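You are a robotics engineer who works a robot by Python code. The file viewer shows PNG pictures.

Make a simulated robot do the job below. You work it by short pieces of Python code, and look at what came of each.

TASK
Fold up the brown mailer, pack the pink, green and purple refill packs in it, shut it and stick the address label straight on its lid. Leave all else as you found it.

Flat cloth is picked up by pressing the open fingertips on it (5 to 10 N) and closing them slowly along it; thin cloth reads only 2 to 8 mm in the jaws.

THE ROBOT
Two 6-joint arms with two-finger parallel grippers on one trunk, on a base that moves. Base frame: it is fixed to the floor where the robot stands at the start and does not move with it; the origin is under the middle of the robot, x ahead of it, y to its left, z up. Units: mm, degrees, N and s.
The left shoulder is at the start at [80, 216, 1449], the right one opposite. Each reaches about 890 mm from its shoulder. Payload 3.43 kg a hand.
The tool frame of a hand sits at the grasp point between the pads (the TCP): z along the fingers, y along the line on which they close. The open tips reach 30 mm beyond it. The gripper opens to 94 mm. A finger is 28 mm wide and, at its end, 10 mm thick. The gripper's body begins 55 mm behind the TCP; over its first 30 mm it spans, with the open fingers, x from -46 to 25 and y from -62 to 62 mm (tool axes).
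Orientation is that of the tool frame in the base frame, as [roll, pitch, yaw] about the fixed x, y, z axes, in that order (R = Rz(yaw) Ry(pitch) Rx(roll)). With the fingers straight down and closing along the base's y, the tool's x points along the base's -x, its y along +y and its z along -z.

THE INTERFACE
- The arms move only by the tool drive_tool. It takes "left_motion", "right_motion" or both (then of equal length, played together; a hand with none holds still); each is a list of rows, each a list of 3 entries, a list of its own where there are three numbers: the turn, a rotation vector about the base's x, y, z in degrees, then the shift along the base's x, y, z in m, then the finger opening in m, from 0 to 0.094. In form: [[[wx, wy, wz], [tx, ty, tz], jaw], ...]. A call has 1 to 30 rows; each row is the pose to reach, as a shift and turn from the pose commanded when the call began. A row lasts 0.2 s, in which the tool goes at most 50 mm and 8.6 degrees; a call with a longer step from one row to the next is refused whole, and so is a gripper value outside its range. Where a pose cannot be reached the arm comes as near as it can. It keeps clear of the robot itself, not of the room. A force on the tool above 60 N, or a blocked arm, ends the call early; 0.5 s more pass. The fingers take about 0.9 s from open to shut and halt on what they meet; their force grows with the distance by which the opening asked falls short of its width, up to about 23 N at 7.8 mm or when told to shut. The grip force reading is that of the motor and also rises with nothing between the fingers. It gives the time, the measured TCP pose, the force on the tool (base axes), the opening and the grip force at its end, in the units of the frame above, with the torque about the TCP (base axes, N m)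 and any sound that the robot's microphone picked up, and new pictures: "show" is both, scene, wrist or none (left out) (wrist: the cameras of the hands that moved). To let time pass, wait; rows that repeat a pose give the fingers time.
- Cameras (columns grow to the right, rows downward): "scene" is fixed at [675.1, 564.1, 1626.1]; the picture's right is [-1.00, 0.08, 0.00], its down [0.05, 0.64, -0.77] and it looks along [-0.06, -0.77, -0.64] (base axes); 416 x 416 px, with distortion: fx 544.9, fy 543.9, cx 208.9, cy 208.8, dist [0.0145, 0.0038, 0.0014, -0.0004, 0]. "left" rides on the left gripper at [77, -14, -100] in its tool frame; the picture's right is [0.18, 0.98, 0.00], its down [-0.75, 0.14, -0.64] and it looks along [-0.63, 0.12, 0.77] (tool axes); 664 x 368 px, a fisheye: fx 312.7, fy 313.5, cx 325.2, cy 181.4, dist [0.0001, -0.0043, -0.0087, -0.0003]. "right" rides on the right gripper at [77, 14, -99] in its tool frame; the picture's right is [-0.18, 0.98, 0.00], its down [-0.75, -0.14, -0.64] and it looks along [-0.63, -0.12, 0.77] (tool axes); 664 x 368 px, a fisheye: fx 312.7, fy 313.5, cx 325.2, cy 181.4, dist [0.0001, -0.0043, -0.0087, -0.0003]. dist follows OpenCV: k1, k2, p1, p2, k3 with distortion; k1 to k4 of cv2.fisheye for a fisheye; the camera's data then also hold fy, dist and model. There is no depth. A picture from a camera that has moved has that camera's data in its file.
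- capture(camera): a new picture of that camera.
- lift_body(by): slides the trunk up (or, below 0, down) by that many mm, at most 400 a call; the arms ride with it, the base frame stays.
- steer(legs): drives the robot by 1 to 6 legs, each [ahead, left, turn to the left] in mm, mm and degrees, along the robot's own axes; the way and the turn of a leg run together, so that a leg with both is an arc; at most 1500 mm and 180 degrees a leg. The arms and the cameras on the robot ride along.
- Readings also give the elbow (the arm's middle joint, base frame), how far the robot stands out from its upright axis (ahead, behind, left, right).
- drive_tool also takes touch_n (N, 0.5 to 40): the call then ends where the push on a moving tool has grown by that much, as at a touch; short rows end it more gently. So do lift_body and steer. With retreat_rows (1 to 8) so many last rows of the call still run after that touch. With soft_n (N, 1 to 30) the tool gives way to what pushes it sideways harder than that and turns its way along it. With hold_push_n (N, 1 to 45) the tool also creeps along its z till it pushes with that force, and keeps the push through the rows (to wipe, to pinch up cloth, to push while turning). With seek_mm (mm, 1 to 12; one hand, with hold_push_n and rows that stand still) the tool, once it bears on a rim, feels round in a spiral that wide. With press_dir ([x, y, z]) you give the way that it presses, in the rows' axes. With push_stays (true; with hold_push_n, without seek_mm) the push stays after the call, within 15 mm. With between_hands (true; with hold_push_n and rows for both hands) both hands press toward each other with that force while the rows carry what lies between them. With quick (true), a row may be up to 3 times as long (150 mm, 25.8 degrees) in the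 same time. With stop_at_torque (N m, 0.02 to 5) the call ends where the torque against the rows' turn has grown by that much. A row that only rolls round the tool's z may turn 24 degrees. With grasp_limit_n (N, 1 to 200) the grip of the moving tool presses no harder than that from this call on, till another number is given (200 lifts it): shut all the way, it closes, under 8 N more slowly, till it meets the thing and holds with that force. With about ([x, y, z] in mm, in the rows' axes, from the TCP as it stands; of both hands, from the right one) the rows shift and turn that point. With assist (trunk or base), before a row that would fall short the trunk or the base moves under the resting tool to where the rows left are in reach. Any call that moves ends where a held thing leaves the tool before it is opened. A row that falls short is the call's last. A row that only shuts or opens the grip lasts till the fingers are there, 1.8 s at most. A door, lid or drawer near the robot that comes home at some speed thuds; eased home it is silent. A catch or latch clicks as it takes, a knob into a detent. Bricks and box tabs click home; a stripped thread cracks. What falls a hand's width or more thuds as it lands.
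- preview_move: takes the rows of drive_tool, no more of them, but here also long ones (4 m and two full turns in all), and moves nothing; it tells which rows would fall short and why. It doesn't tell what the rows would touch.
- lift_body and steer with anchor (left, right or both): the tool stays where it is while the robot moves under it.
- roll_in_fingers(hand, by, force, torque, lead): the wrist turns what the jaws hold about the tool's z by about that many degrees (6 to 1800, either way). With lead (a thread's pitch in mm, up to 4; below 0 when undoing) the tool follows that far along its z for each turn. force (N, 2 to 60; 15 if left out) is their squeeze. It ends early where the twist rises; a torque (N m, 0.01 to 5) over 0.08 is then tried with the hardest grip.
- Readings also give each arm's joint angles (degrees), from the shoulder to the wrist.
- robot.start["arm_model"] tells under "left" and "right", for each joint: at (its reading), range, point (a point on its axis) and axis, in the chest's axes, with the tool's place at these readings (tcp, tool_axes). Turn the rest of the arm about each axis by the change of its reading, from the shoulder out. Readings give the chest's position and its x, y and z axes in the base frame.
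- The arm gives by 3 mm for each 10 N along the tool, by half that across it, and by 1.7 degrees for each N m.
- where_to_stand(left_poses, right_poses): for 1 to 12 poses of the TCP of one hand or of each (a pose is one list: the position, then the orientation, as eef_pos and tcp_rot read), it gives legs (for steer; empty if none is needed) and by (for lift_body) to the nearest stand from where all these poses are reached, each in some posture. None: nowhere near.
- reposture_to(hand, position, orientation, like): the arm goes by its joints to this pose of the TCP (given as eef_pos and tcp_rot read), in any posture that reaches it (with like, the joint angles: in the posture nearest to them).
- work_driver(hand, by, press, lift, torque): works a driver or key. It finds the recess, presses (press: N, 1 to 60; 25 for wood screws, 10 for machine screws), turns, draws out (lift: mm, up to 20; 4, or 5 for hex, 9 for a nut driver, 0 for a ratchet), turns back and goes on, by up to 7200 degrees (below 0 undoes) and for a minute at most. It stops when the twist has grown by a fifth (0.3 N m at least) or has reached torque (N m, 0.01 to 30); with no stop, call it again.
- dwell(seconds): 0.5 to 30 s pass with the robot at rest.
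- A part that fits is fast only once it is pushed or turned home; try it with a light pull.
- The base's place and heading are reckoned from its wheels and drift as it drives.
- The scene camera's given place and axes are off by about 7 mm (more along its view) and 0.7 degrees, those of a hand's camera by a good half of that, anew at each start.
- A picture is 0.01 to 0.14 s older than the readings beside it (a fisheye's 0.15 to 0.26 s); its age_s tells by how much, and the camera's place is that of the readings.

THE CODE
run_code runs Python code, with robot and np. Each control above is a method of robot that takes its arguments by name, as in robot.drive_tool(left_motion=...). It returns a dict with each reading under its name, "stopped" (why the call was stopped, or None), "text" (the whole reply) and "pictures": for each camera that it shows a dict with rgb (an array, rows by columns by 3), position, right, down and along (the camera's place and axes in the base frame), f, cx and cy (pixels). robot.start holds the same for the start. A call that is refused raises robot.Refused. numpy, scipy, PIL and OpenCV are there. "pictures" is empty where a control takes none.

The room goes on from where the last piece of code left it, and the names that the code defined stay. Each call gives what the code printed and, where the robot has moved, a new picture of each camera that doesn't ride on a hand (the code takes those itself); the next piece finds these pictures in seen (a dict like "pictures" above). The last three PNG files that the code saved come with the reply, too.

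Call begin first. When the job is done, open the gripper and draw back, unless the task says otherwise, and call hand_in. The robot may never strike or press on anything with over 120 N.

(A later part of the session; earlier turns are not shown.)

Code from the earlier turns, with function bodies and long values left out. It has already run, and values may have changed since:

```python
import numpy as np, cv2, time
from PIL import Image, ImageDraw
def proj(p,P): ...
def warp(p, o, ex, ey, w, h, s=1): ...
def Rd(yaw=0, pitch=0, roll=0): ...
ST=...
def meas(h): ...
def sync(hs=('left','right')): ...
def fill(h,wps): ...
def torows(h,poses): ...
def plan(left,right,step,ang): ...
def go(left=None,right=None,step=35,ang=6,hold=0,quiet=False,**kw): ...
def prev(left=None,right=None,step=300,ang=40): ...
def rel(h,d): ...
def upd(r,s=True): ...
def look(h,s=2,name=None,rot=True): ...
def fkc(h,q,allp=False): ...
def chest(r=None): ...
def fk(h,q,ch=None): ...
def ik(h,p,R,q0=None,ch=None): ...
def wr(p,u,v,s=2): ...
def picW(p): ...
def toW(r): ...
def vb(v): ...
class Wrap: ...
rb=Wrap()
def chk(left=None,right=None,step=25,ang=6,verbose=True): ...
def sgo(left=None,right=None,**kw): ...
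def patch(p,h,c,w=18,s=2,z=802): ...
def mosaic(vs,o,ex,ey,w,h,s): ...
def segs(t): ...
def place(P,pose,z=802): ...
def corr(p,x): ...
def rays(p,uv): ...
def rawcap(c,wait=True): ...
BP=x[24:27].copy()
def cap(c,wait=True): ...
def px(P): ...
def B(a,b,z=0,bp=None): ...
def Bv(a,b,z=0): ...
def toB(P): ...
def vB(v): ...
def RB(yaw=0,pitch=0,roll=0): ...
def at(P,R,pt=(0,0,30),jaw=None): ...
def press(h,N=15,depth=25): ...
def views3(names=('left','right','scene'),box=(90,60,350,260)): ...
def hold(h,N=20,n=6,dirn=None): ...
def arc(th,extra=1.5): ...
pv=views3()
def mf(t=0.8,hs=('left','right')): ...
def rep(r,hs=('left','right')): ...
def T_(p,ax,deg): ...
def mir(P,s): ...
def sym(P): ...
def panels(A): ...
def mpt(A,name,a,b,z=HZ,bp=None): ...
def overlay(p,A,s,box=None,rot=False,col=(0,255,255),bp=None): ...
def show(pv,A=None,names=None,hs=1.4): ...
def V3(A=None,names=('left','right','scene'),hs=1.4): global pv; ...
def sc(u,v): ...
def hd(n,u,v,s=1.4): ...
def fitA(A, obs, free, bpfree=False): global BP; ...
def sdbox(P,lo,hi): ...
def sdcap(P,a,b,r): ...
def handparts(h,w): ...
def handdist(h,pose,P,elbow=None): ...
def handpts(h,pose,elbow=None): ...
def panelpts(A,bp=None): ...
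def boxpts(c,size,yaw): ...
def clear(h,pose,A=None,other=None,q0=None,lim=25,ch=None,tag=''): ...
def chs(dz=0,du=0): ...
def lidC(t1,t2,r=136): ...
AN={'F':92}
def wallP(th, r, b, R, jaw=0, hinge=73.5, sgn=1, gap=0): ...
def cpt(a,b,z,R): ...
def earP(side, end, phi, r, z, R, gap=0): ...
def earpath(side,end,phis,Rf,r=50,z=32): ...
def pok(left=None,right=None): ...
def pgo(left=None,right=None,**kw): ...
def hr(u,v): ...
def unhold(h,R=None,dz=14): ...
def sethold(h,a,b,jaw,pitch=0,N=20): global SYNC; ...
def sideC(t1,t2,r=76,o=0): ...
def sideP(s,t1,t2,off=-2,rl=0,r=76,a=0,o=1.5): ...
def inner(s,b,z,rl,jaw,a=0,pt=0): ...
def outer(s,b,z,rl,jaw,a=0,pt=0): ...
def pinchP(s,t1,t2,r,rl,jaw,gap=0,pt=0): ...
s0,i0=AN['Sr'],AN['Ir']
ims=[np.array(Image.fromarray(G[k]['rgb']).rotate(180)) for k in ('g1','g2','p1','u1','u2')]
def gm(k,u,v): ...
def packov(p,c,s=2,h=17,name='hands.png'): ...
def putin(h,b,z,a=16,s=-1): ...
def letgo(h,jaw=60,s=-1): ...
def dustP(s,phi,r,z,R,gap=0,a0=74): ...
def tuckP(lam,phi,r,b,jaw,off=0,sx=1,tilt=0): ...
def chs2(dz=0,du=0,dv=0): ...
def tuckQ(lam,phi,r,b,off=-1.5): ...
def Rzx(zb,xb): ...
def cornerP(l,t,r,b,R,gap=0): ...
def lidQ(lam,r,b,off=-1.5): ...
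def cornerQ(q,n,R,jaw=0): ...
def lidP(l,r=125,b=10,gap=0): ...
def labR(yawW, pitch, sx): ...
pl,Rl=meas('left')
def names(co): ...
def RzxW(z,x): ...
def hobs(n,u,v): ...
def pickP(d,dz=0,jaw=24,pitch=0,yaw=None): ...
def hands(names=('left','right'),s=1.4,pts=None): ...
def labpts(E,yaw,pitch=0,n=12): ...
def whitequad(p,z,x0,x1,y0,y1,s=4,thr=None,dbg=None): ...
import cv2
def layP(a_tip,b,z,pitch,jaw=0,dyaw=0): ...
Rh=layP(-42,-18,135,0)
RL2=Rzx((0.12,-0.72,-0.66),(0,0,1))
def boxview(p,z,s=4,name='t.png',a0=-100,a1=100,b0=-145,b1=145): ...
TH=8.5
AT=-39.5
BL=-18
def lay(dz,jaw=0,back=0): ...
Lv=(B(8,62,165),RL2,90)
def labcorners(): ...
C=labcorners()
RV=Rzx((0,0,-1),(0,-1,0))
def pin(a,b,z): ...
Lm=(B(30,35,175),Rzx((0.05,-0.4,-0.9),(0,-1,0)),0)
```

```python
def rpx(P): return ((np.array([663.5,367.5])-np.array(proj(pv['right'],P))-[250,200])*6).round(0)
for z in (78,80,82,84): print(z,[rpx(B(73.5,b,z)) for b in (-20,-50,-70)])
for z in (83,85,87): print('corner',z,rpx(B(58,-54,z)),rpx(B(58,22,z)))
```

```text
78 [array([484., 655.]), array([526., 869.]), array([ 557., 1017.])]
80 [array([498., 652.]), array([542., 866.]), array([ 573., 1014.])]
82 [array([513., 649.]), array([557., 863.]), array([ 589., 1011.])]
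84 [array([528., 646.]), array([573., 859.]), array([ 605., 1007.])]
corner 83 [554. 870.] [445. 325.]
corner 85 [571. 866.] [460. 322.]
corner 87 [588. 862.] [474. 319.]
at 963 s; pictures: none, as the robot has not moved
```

```python
TH=10; 
sync(); go(right=[lay(1.5)],step=1.5,ang=1,quiet=True,hold=1)
print(np.array([toB(c_) for c_ in labcorners()]).round(1)); mf(0.6)
pv['right']=cap('right',wait=False)
Image.fromarray(pv['right']['rgb'][::-1,::-1]).crop((250,200,400,368)).resize((900,1008),Image.BICUBIC).save('r.png')
pv['left']=cap('left',wait=False); hands(pts=labcorners())
```

```text
[[ 58.9  19.9  81.3]
 [ 58.8 -56.3  81.1]
 [-53.6 -56.3 101.3]
 [-53.5  19.9 101.5]]
  L tipB [ 60.1 -16.8  99.4] F_B [-0.28 -0.38  0.  ] w 0.0
  R tipB [-39.1 -18.6  98.6] F_B [ 0.81 -0.06 -0.14] w 0.0
at 965 s; pictures: scene, r.png, hands.png
```

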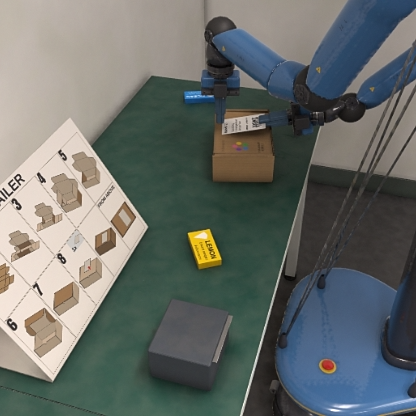

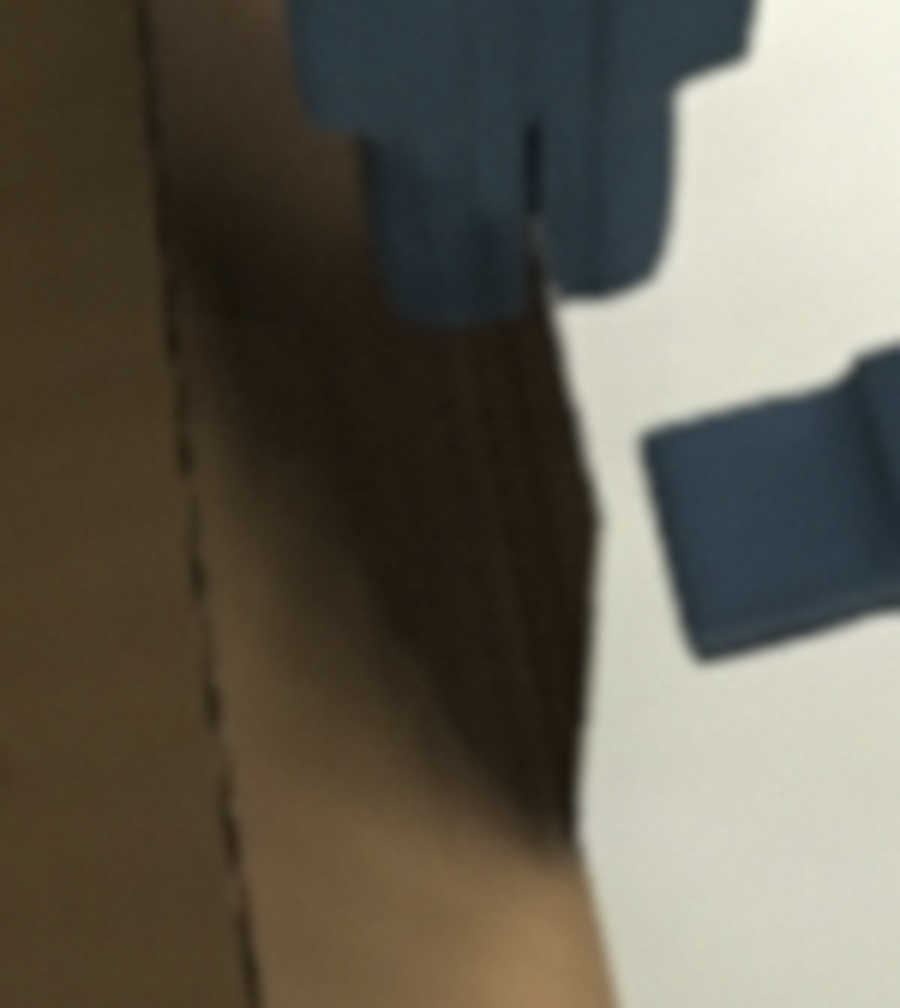

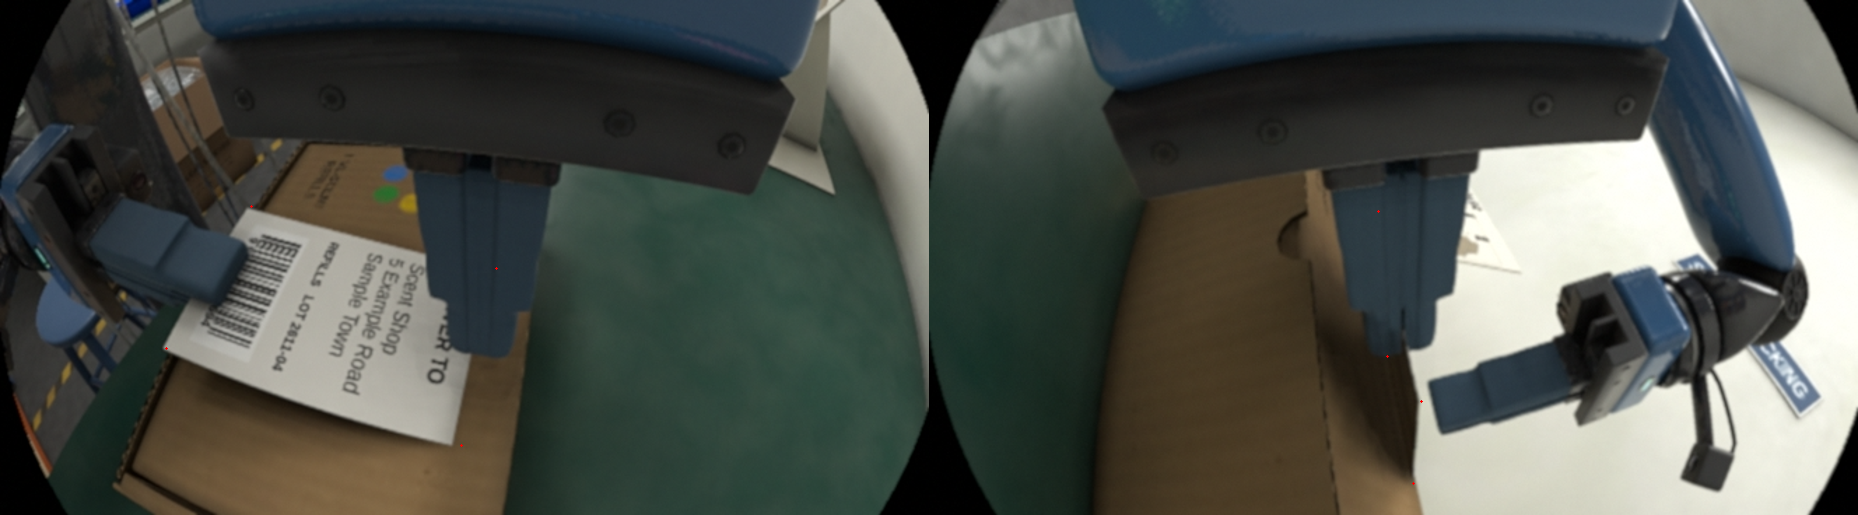

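```python
SYNC=True; sync(['left'])
go(left=[pin(57.5,BL,88)],step=4,quiet=True); mf(0.5)
r=go(left=[pin(57.5,BL,78)],step=1,quiet=True,touch_n=2); rep(r); print(r['stopped'])
mf(0.6)
for n in ('left','right'): pv[n]=cap(n,wait=False)
hands(pts=labcorners())
```

```text
L tipB [ 57.6 -18.2  86.6] F_B [-0.63 -0.26  0.23] w 0.0
  R tipB [-39.1 -18.6  98.7] F_B [-0.41  0.09  0.03] w 0.0
 L p [ 779.8 -439.3  913. ] tipB [ 57.2 -18.5  83. ] F_B [-0.2  0.2  0.7] w 0.0 g 16.8 q [-36  20   0  76   0 -96 142]
 STOPPED: stopped in row 8 (left hand): the force on the tool changed by as much as was asked; the commanded pose now li
 L p [ 779.8 -439.3  913. ] tipB [ 57.2 -18.5  83. ] F_B [-0.2  0.2  0.7] w 0.0 g 16.8 q [-36  20   0  76   0 -96 142]
 R p [ 659.  -474.9  903.9] tipB [-39.1 -18.6  98.6] F_B [ 0.7  0.6 -0.1] w 0.0 g 21.7 q [ -39  -33    0   95 -125  -28   43]
 STOPPED: stopped in row 8 (left hand): the force on the tool changed by as much as was asked; the commanded pose now li
stopped in row 8 (left hand): the force on the tool changed by as much as was asked; the commanded pose now lies on the row's line, as far along as the tool got
  L tipB [ 57.4 -18.6  83. ] F_B [-0.14 -0.14  0.74] w 0.0
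  R tipB [-39.1 -18.6  98.6] F_B [-0.33  0.01 -0.39] w 0.0
at 969 s; pictures: scene, hands.png
```

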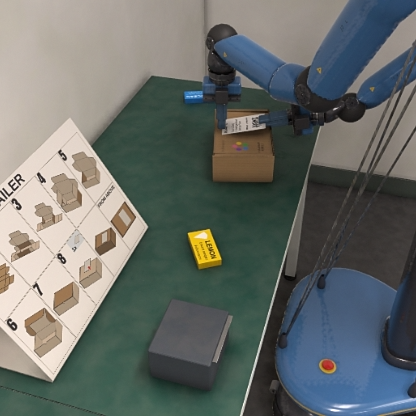

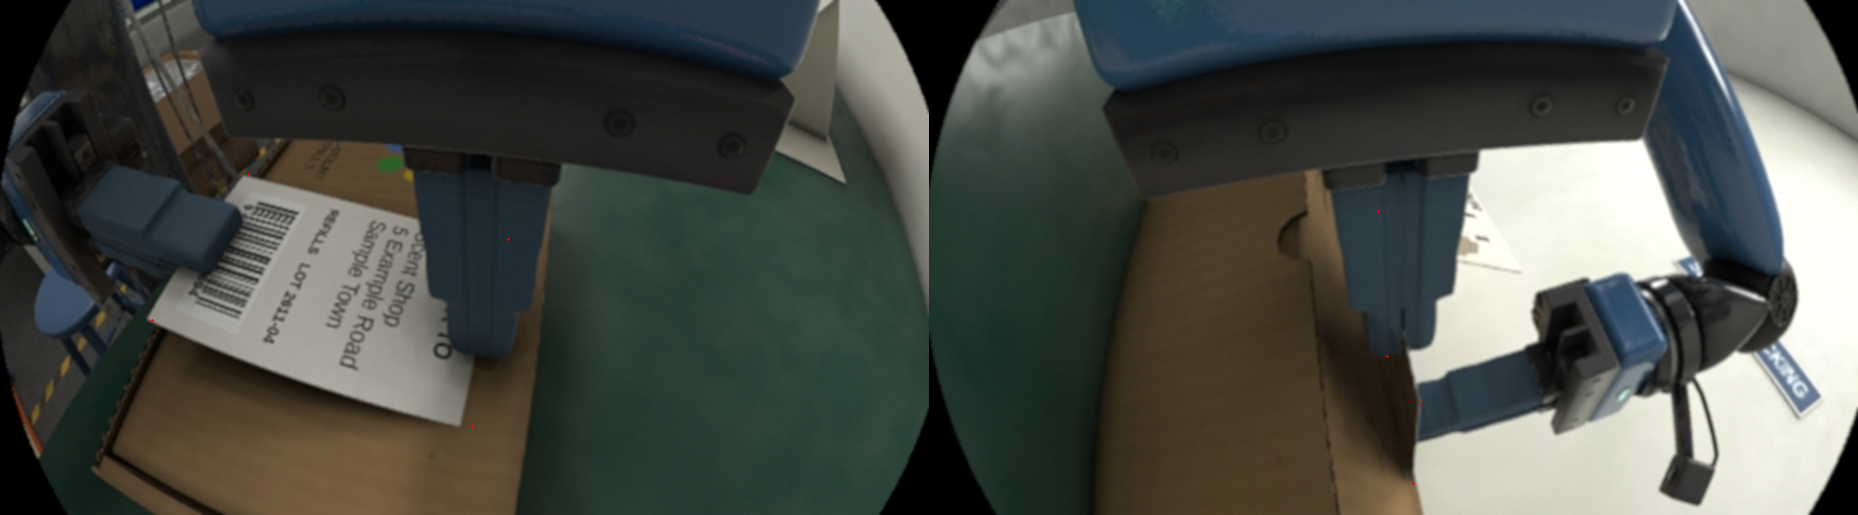

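```python
hold('left',3,5)
SYNC=False
P=ST.cmd['right']; zt=P[1][:,2]
r=go(right=[(P[0],P[1],6)],quiet=True,hold=2); rep(r)
mf(0.5)
for n in ('left','right'): pv[n]=cap(n,wait=False)
hands(pts=labcorners())
```

```text
L p [ 779.6 -439.5  912.8] tipB [ 57.2 -18.6  82.8] F_B [-1.   0.2  2.4] w 0.0 g 16.7 q [-36  20   0  76   0 -96 142]
 | left_still pressing with: 3
 L p [ 779.6 -439.5  912.6] tipB [ 57.2 -18.6  82.6] F_B [-0.9 -0.3  2.1] w 0.0 g 16.8 q [-36  20   0  76   0 -96 142]
 R p [ 658.9 -474.9  903.7] tipB [-39.2 -18.6  98.4] F_B [-0.7 -0.2  0.1] w 6.0 g 0.2 q [ -39  -33    0   95 -125  -28   43]
 | left_still pressing with: 3
  L tipB [ 57.2 -18.6  82.6] F_B [-0.24  0.29  2.58] w 0.0
  R tipB [-39.2 -18.6  98.4] F_B [ 0.42  0.45 -0.11] w 6.0
at 972 s; pictures: scene, hands.png
```

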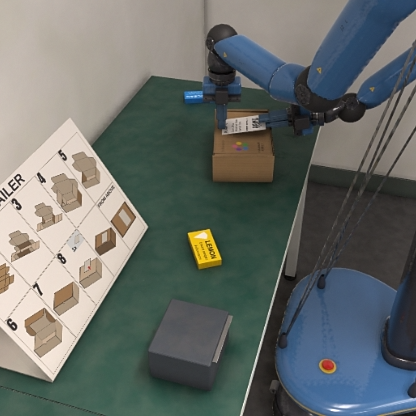

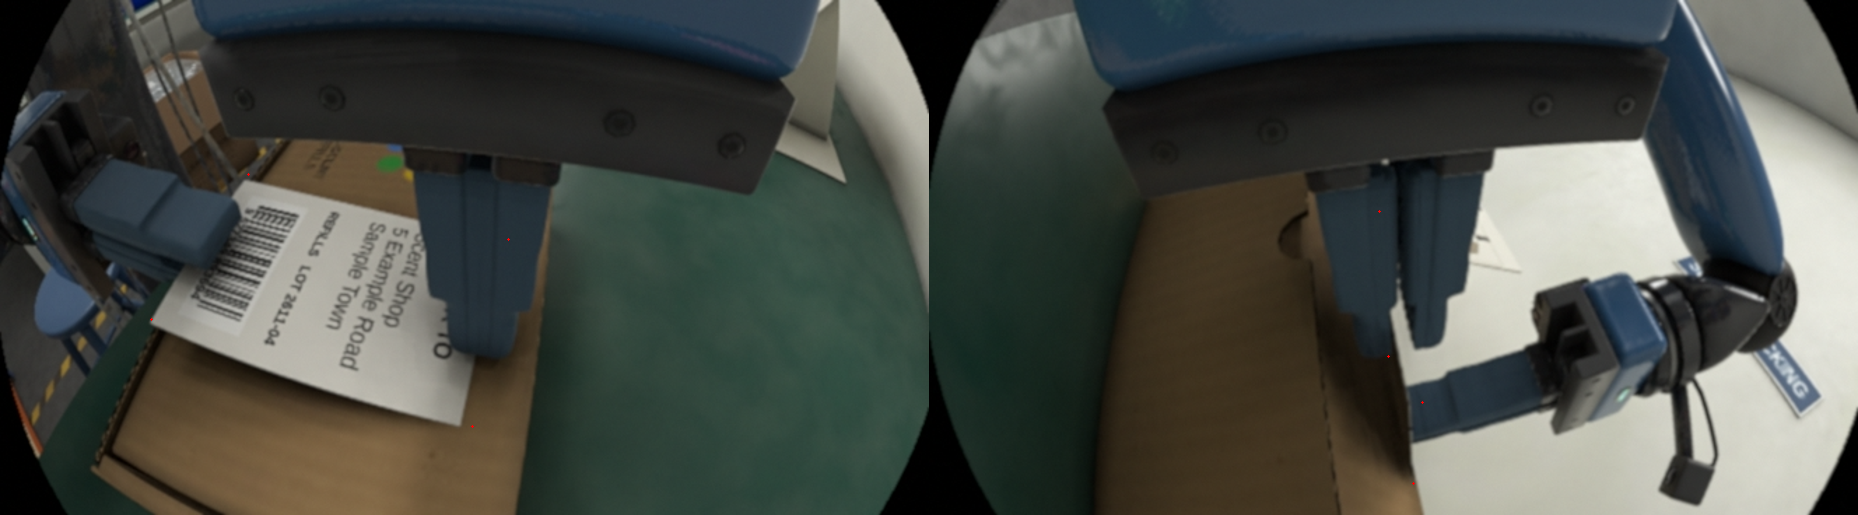

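```python
e=Bv(-1,0,0)
print(pok(right=[(P[0]+e*30,P[1],6)]))
r=go(right=[(P[0]+e*12,P[1],6),(P[0]+e*22,P[1],6),(P[0]+e*30+[0,0,2],P[1],6)],step=2,quiet=True,touch_n=4); rep(r)
mf(0.8)
for n in ('left','right'): pv[n]=cap(n,wait=False)
hands(); boxview(pv['left'],80.5)
```

```text
True
 L p [ 780.4 -439.2  910.4] tipB [ 58.2 -18.5  80.4] F_B [0.  1.  2.9] w 0.0 g 16.7 q [-36  20   0  76   0 -96 142]
 R p [ 628.8 -483.1  905.2] tipB [-70.3 -18.   99.9] F_B [-0.2  0.4  0.3] w 6.0 g 0.0 q [ -49  -37    0   96 -117  -36   38]
 | left_still pressing with: 3
  L tipB [ 58.2 -18.5  80.4] F_B [-0.07  0.52  2.97] w 0.0
  R tipB [-70.1 -17.9  99.7] F_B [ 0.32  0.01 -0.04] w 6.0
at 976 s; pictures: scene, hands.png, t.png
```

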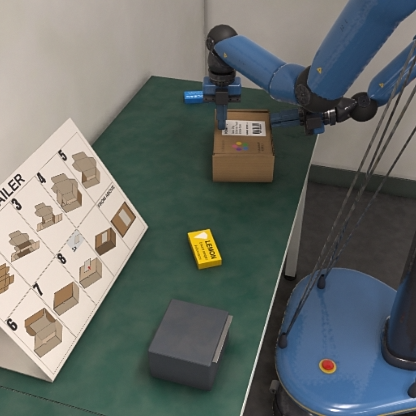

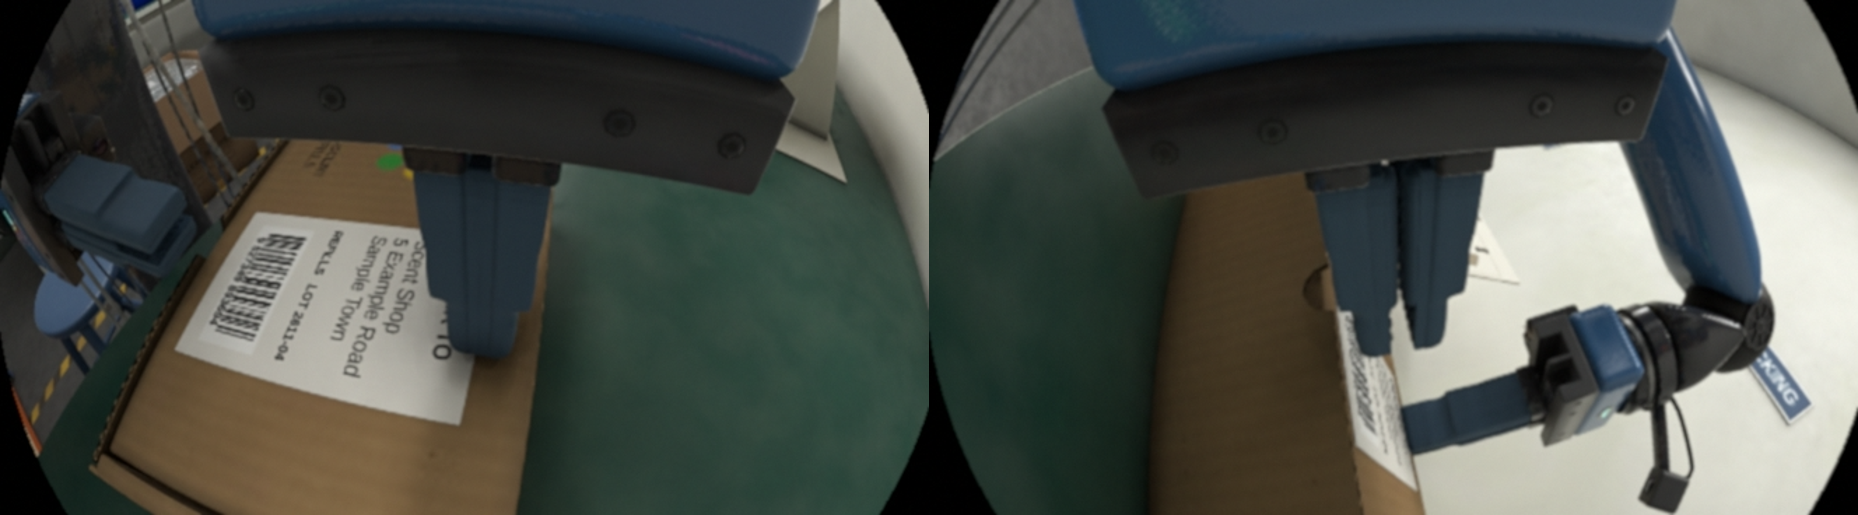

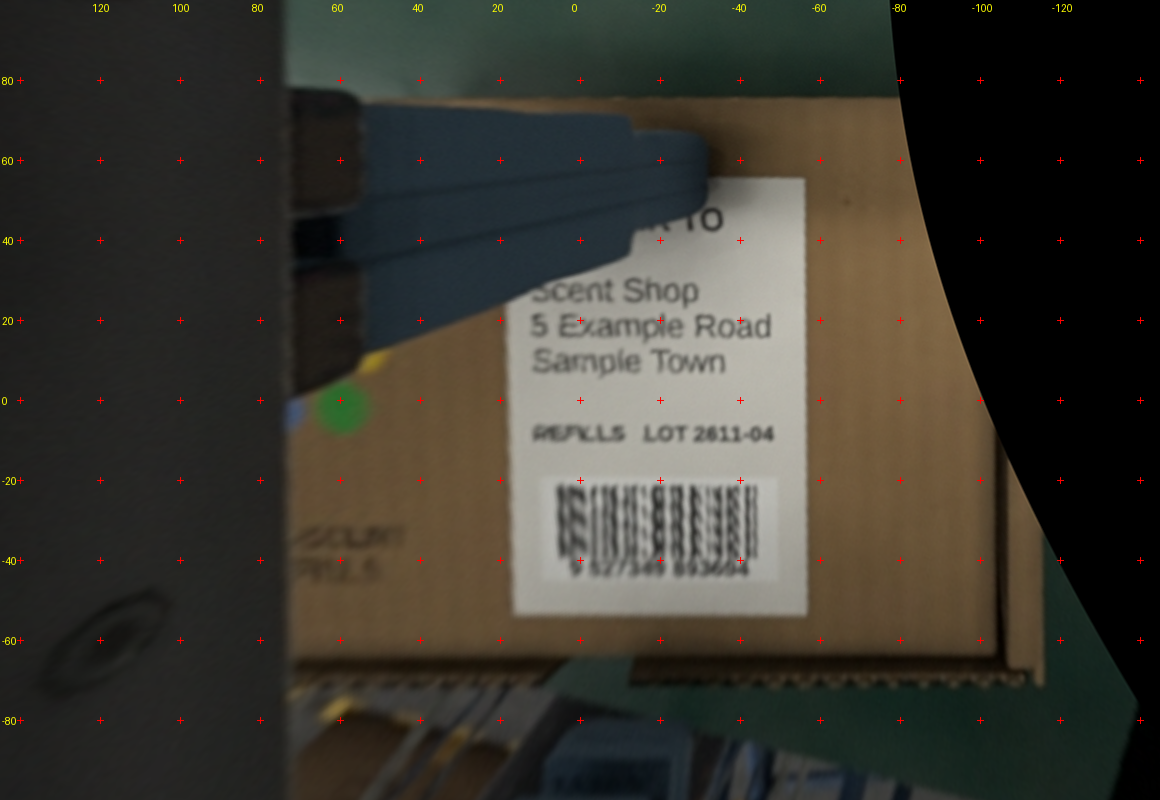

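```python
hold('left',10,6)
SYNC=True; sync(['right'])
p,R=meas('right')
path=[(p+[0,-10,50],R,20),(np.array([640,-530,990.]),labR(5,30,-1),30),(np.array([670,-620,990.]),Rd(0,45,0),40)]
for Pq in path: clear('right',Pq,AN,other=meas('left')+(0,),lim=70)
print(pok(right=path))
```

```text
L p [ 780.3 -439.2  910.1] tipB [ 58.1 -18.5  80.1] F_B [-1.1  1.7  9.4] w 0.0 g 16.9 q [-36  20   0  75   0 -95 142]
 | left_still pressing with: 10
 r q [ -43  -42  108 -113  -29   32]  zmin 116 
 r q [-32 -44 128 -44 -35 -38]  zmin 153 
 r q [ 12 -36 133  10 -53 -14]  zmin 159 
True
at 978 s; pictures: scene
```

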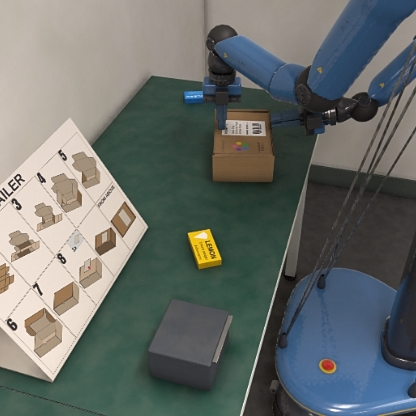

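```python
rb.dwell(seconds=1)
sync(['left']); go(left=[pin(58,BL,84),pin(58,BL,100)],step=3,quiet=True)
pgo(right=path,step=20,ang=6,quiet=True); rep(ST.r,['right'])
def press(a,b,N=10,t=6,z0=85):
    global SYNC
    SYNC=True; sync(['left'])
    pgo(left=[pin(a,b,94)],step=15,quiet=True); go(left=[pin(a,b,z0)],step=4,quiet=True)
    r=rb.drive_tool(left_motion=[[[0,0,0],[0,0,0],0]]*t,hold_push_n=N); ST.r=r
    p,R=meas('left'); print((a,b),toB(p+R@[0,0,30]).round(1),np.round(r.get('left_mean force',r['left_contact_force']),1),r['stopped'],[x for x in r['text'].split('\n') if 'sound' in x.lower()])
    sync(['left']); e=toB(p+R@[0,0,30])
    go(left=[pin(e[0],e[1],e[2]+5),pin(e[0],e[1],94)],step=3,quiet=True)
press(0,BL,10,10)
rb.dwell(seconds=0.5)
for n in ('left','right'): pv[n]=cap(n,wait=False)
hands()
```

```text
R p [ 670.5 -620.6  989.4] tipB [ -77.9 -167.9  168.1] F_B [ 0.6  0.2 -0.1] w 44.7 g 0.0 q [ 12 -36   0 133  11 -54 -15]
(0, -18) [  0.4 -17.4  78.7] [-0.3  1.8  8.3] None []
at 993 s; pictures: scene, hands.png
```

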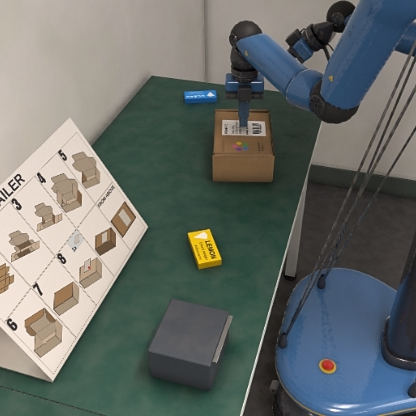

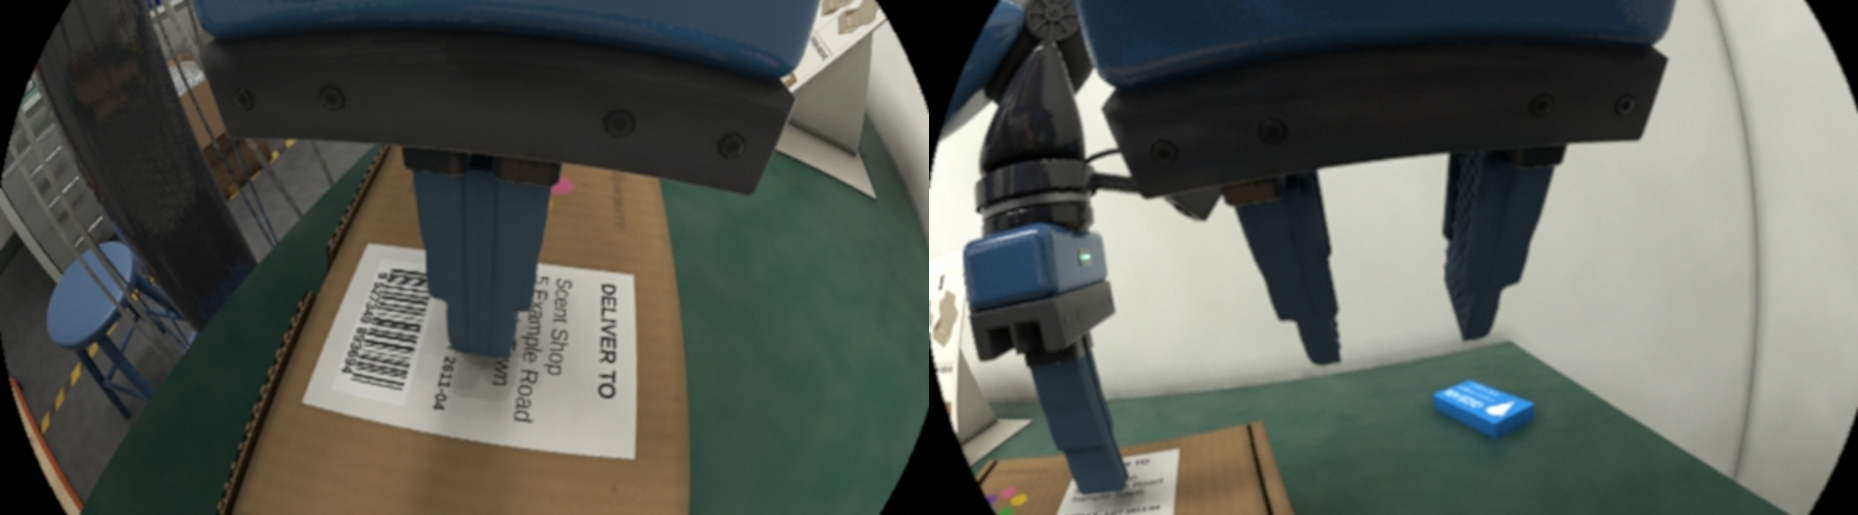

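```python
for a,b in [(-44,BL-1),(-44,BL+22),(0,BL+22),(44,BL+22),(44,BL-23),(0,BL-23),(-44,BL-23)]:
    press(a,b,10,9,z0=83)
press(0,BL,14,12,z0=83)
```

```text
(-44, -19) [-45.3 -19.8  77.7] [-0.2  1.6  7.8] None []
(-44, 4) [-42.9   3.3  77.8] [-0.4  1.8  8.5] None []
(0, 4) [-2.2  4.7 78.3] [-0.4  2.1  8.6] None []
(44, 4) [45.   2.9 80. ] [-0.2  1.6  8.6] None []
(44, -41) [ 44.9 -42.6  80.2] [-0.8  1.8  8.6] None []
(0, -41) [  1.  -41.2  78.6] [-0.5  2.3  8.3] None []
(-44, -41) [-45.8 -41.   78.2] [-0.5  1.7  7.6] None []
(0, -18) [  2.4 -17.1  78.6] [-0.8  2.7 12.7] None []
at 1038 s; pictures: scene
```

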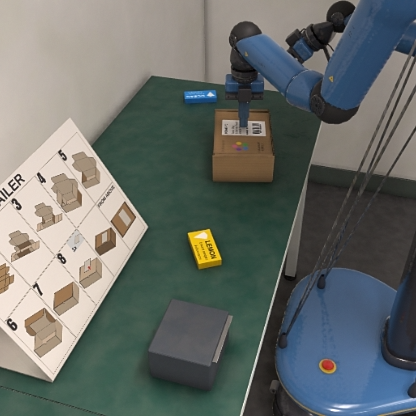

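```python
SYNC=True; sync()
Lv=(B(0,45,190),RL2,94)
pgo(left=[pin(0,BL,115),(B(0,15,175),Rzx((0.05,-0.4,-0.9),(0,-1,0)),40),Lv],step=15,ang=5,quiet=True)
pv['left']=cap('left')
def labelonlid(p,name='t.png'):
    s=5; a0,a1,b0,b1=-90,90,-125,125
    # lid plane: z=80.3 at a=58, 77.7 at a=-45
    k=(80.2-77.8)/103; ex=Bv(0,-1,0); ey=Bv(-1,0,-k)
    im=warp(p,B(a1,b1,78.85+k*a1),ex,ey,b1-b0,a1-a0,s); g=im.min(2).astype(float)
    m=(g>(np.percentile(g,92)+np.percentile(g,50))/2).astype(np.uint8)
    cs,_=cv2.findContours(m,cv2.RETR_EXTERNAL,cv2.CHAIN_APPROX_NONE); c=max(cs,key=cv2.contourArea)
    (cx,cy),(w,h),an=cv2.minAreaRect(c); bx=cv2.boxPoints(((cx,cy),(w,h),an))
    print('label centre a,b',round(a1-(cy+.5)/s,1),round(b1-(cx+.5)/s,1),'size',round(w/s,1),round(h/s,1),'angle',round((an+45)%90-45,2))
    G=cv2.GaussianBlur(im[...,0].astype(np.float32)-im[...,1],(0,0),2)
    pts=[]
    for b in np.arange(-70,1,5):
        col=G[int((a1-85)*s):int((a1-65)*s),int((b1-b)*s)]; j=np.argmax(np.diff(col)); pts.append((b,85-(j+1)/s))
    pts=np.array(pts); f=np.polyfit(pts[:,0],pts[:,1],1); print('back edge a',round(np.polyval(f,-35),1),'angle',round(np.degrees(np.arctan(f[0])),2))
    im=np.ascontiguousarray(im); cv2.polylines(im,[bx.astype(np.int32)],True,(255,0,0),1); Image.fromarray(im).save(name)
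labelonlid(pv['left'])
```

```text
label centre a,b -2.2 -18.9 size 77.0 114.3 angle 0.13
back edge a 74.5 angle -0.12
at 1042 s; pictures: scene, t.png
```

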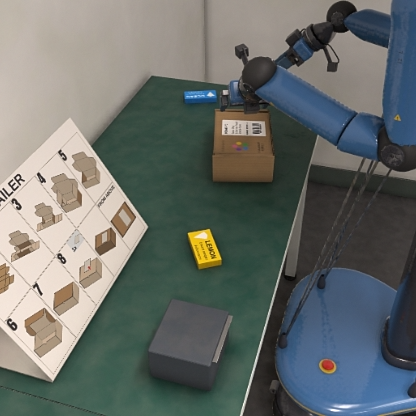

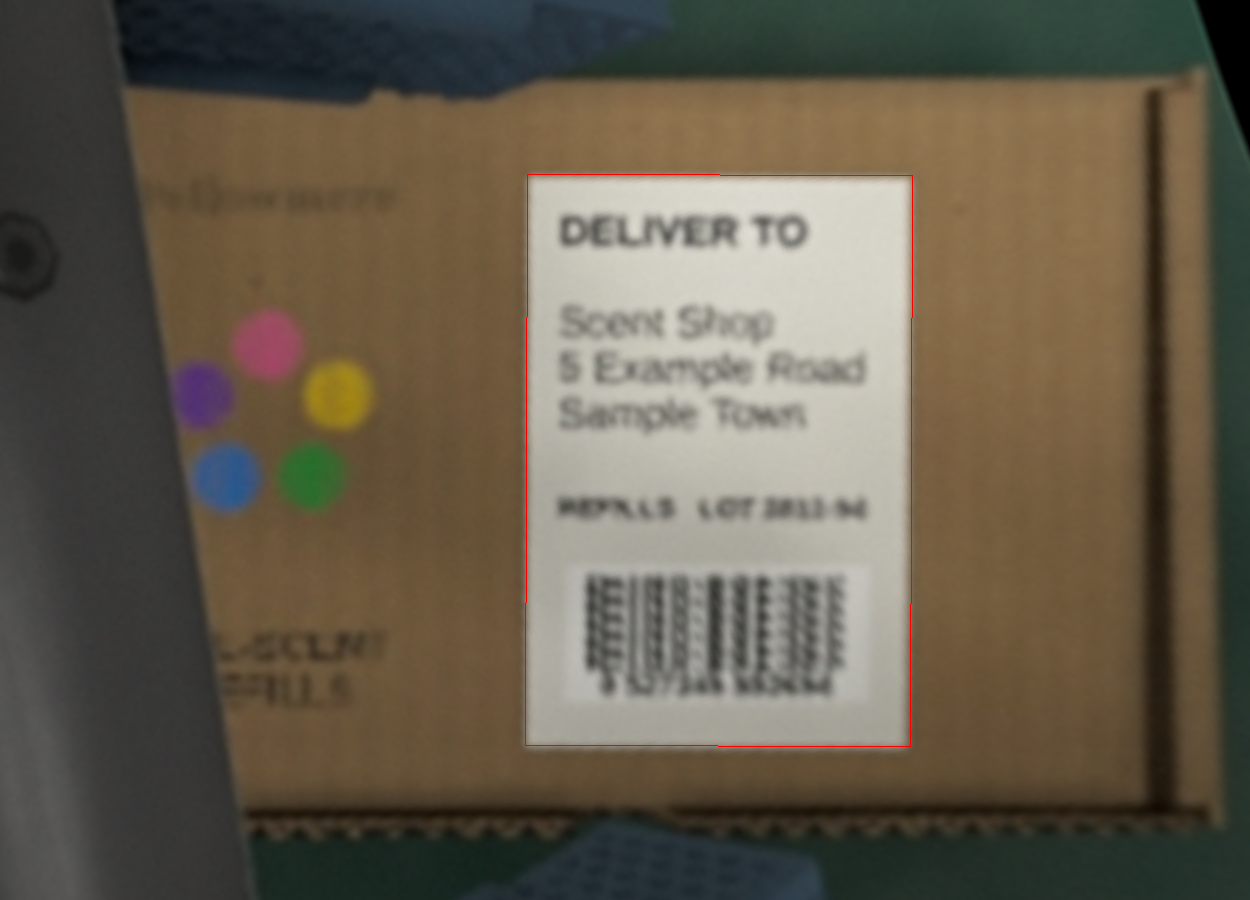

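```python
go(left=[(Lv[0],Lv[1],0)],quiet=True)
pgo(left=[(B(0,15,175),Rzx((0.05,-0.4,-0.9),(0,-1,0)),0),pin(-5,BL,115),pin(-5,BL,92)],step=15,ang=5,quiet=True)
go(left=[pin(-5,BL,82)],step=3,quiet=True)
r=rb.drive_tool(left_motion=[[[0,0,0],[0,0,0],0]]*8,hold_push_n=2.5); ST.r=r; rep(r,['left'])
d=Bv(1,0,0)/1000
r=rb.drive_tool(left_motion=[[[0,0,0],list(d*k),0] for k in (1,2,3,4,5,6,7,8,8,8)],hold_push_n=2.5); ST.r=r; rep(r,['left']); print(vB(np.array(r['left_mean force'])).round(1))
sync(['left']); p,R=meas('left'); e=toB(p+R@[0,0,30])
go(left=[pin(e[0],e[1],e[2]+5),pin(e[0],e[1],95)],step=3,quiet=True)
pgo(left=[pin(0,BL,115),(B(0,15,175),Rzx((0.05,-0.4,-0.9),(0,-1,0)),40),Lv],step=15,ang=5,quiet=True)
pv['left']=cap('left'); labelonlid(pv['left'])
```

```text
L p [ 720.9 -456.5  908.5] tipB [ -4.2 -18.7  78.5] F_B [0.4 0.4 2.5] w 0.1 g 18.4 q [-42  14   0  84   0 -98 148]
 L p [ 727.7 -454.5  908.3] tipB [  2.9 -18.7  78.3] F_B [-1.4 -0.3  1.3] w 0.1 g 17.8 q [-41  15   0  83   1 -98 147]
[-1.2  1.1  2. ]
label centre a,b -1.6 -19.8 size 113.0 76.2 angle 0.0
back edge a 74.3 angle -0.17
at 1056 s; pictures: scene, t.png
```

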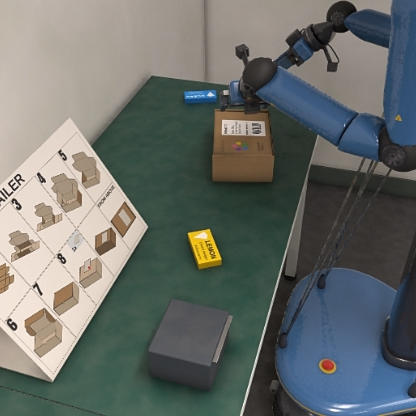

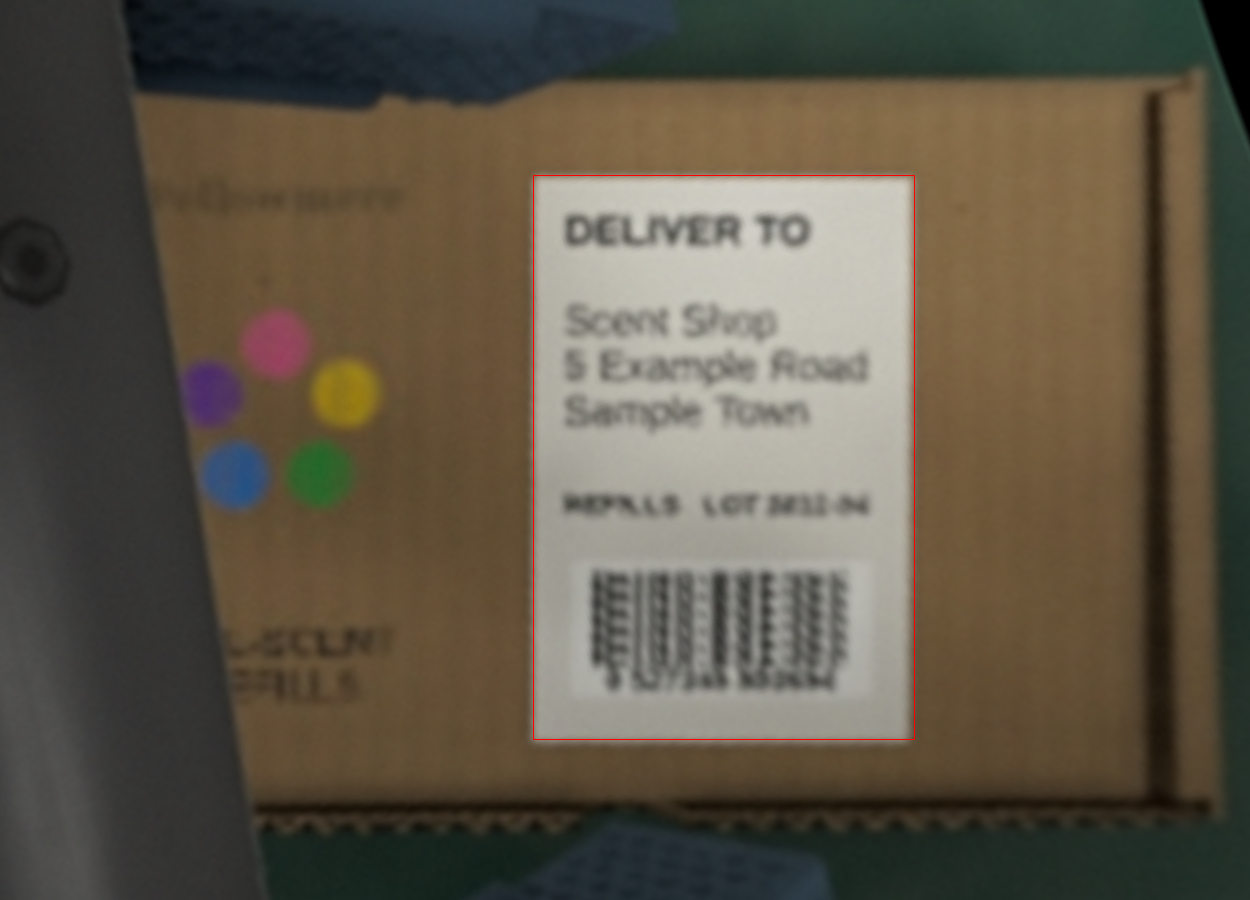

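```python
SYNC=True; sync()
Lf=(np.array([650,-230,1040.]),Rl,90); Rf=(np.array([660,-640,1010.]),Rd(0,45,0),90)
clear('left',Lf,AN); clear('right',Rf,AN)
pgo(left=[Lf],right=[Rf],step=20,quiet=True); rep(ST.r)
rb.dwell(seconds=10)
for n in ('left','right','scene'): pv[n]=cap(n,wait=False)
hands()
s0=robot.start['pictures']['scene']['rgb'] if 'pictures' in robot.start and 'scene' in robot.start['pictures'] else None
ims=[Image.fromarray(x).resize((936,936),Image.BICUBIC) for x in ([s0] if s0 is not None else [])+[pv['scene']['rgb']]]
Image.fromarray(np.hstack([np.array(i) for i in ims])).save('cmp.png')
```

```text
l q [  16  -22  135   44 -100  113]  zmin 209 
 r q [ 21 -37 137  17 -58 -25]  zmin 179 
right hand would fall short: row 2, 3, 4, 5 (row 2: the arm would meet the robot's body; short by 4.0 mm and 0.0 degrees; no clear posture reaches the last pose from here; it does with the base -100.0 mm ahead and 0.0 to the left; it does with the tool turned by [-10.0, 4.0, -11.0] degrees about the base axes; with assist the robot looks for a place from which the rows are in reach)
Traceback (most recent call last):
  File "code163", line 4, in <module>
    pgo(left=[Lf],right=[Rf],step=20,quiet=True); rep(ST.r)
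    ~~~^^^^^^^^^^^^^^^^^^^^^^^^^^^^^^^^^^^^^^^^^
  File "code47", line 11, in pgo
    if not pok(left,right): raise RuntimeError('preview short')
                            ^^^^^^^^^^^^^^^^^^^^^^^^^^^^^^^^^^^
RuntimeError: preview short
at 1056 s; pictures: scene
```

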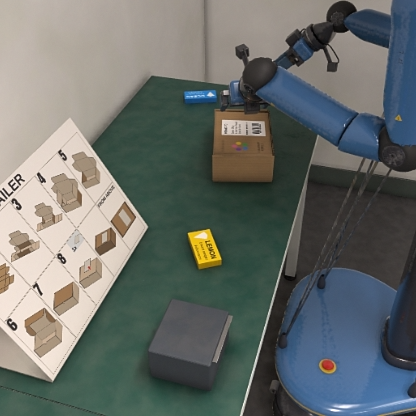

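```python
p,R=meas('right')
Lf=(np.array([670,-275,1035.]),Rl,90); Rf=(p+[0,10,25],R,90)
pgo(left=[Lf],right=[Rf],step=20,quiet=True); rep(ST.r)
rb.dwell(seconds=0.8)
for n in ('left','right'): pv[n]=cap(n,wait=False)
hands()
r=rb.steer(legs=[[0,440,0],[-200,0,0]]); upd(r); print(r['stopped'], r['chest position'])
rb.dwell(seconds=10)
pv['scene']=cap('scene',wait=False)
s0=robot.start['pictures']['scene']['rgb'] if 'pictures' in robot.start and 'scene' in robot.start['pictures'] else None
ims=[Image.fromarray(x).resize((936,936),Image.BICUBIC) for x in ([s0] if s0 is not None else [])+[pv['scene']['rgb']]]
Image.fromarray(np.hstack([np.array(i) for i in ims])).save('cmp.png')
Image.fromarray(pv['scene']['rgb']).crop((195,95,295,195)).resize((900,900),Image.BICUBIC).save('box.png')
```

```text
L p [ 668.6 -274.8 1036.9] tipB [  0.  150.1 215.2] F_B [ 0.2 -0.2  0.6] w 94.0 g 0.0 q [  4 -20   0 133  40 -92 121]
 R p [ 671.2 -610.3 1016.3] tipB [ -74.4 -158.2  195. ] F_B [ 0.6 -0.4 -0.1] w 89.9 g 0.1 q [  8 -36   0 138   7 -57  -9]
 L p [ 462.2  173.5 1036. ] tipB [-72.5 638.3 214.3] F_B [-1.5 -0.3  0.1] w 90.1 g 0.0 q [  4 -20   0 133  40 -92 121]
 R p [ 468.  -162.6 1015.4] tipB [-144.2  328.7  194.1] F_B [-0.1  0.1 -0.2] w 89.9 g 0.0 q [  8 -36   0 138   6 -57  -9]
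None [ 102.76   64.08 1447.5 ]
at 1074 s; pictures: scene, hands.png, cmp.png, box.png
```

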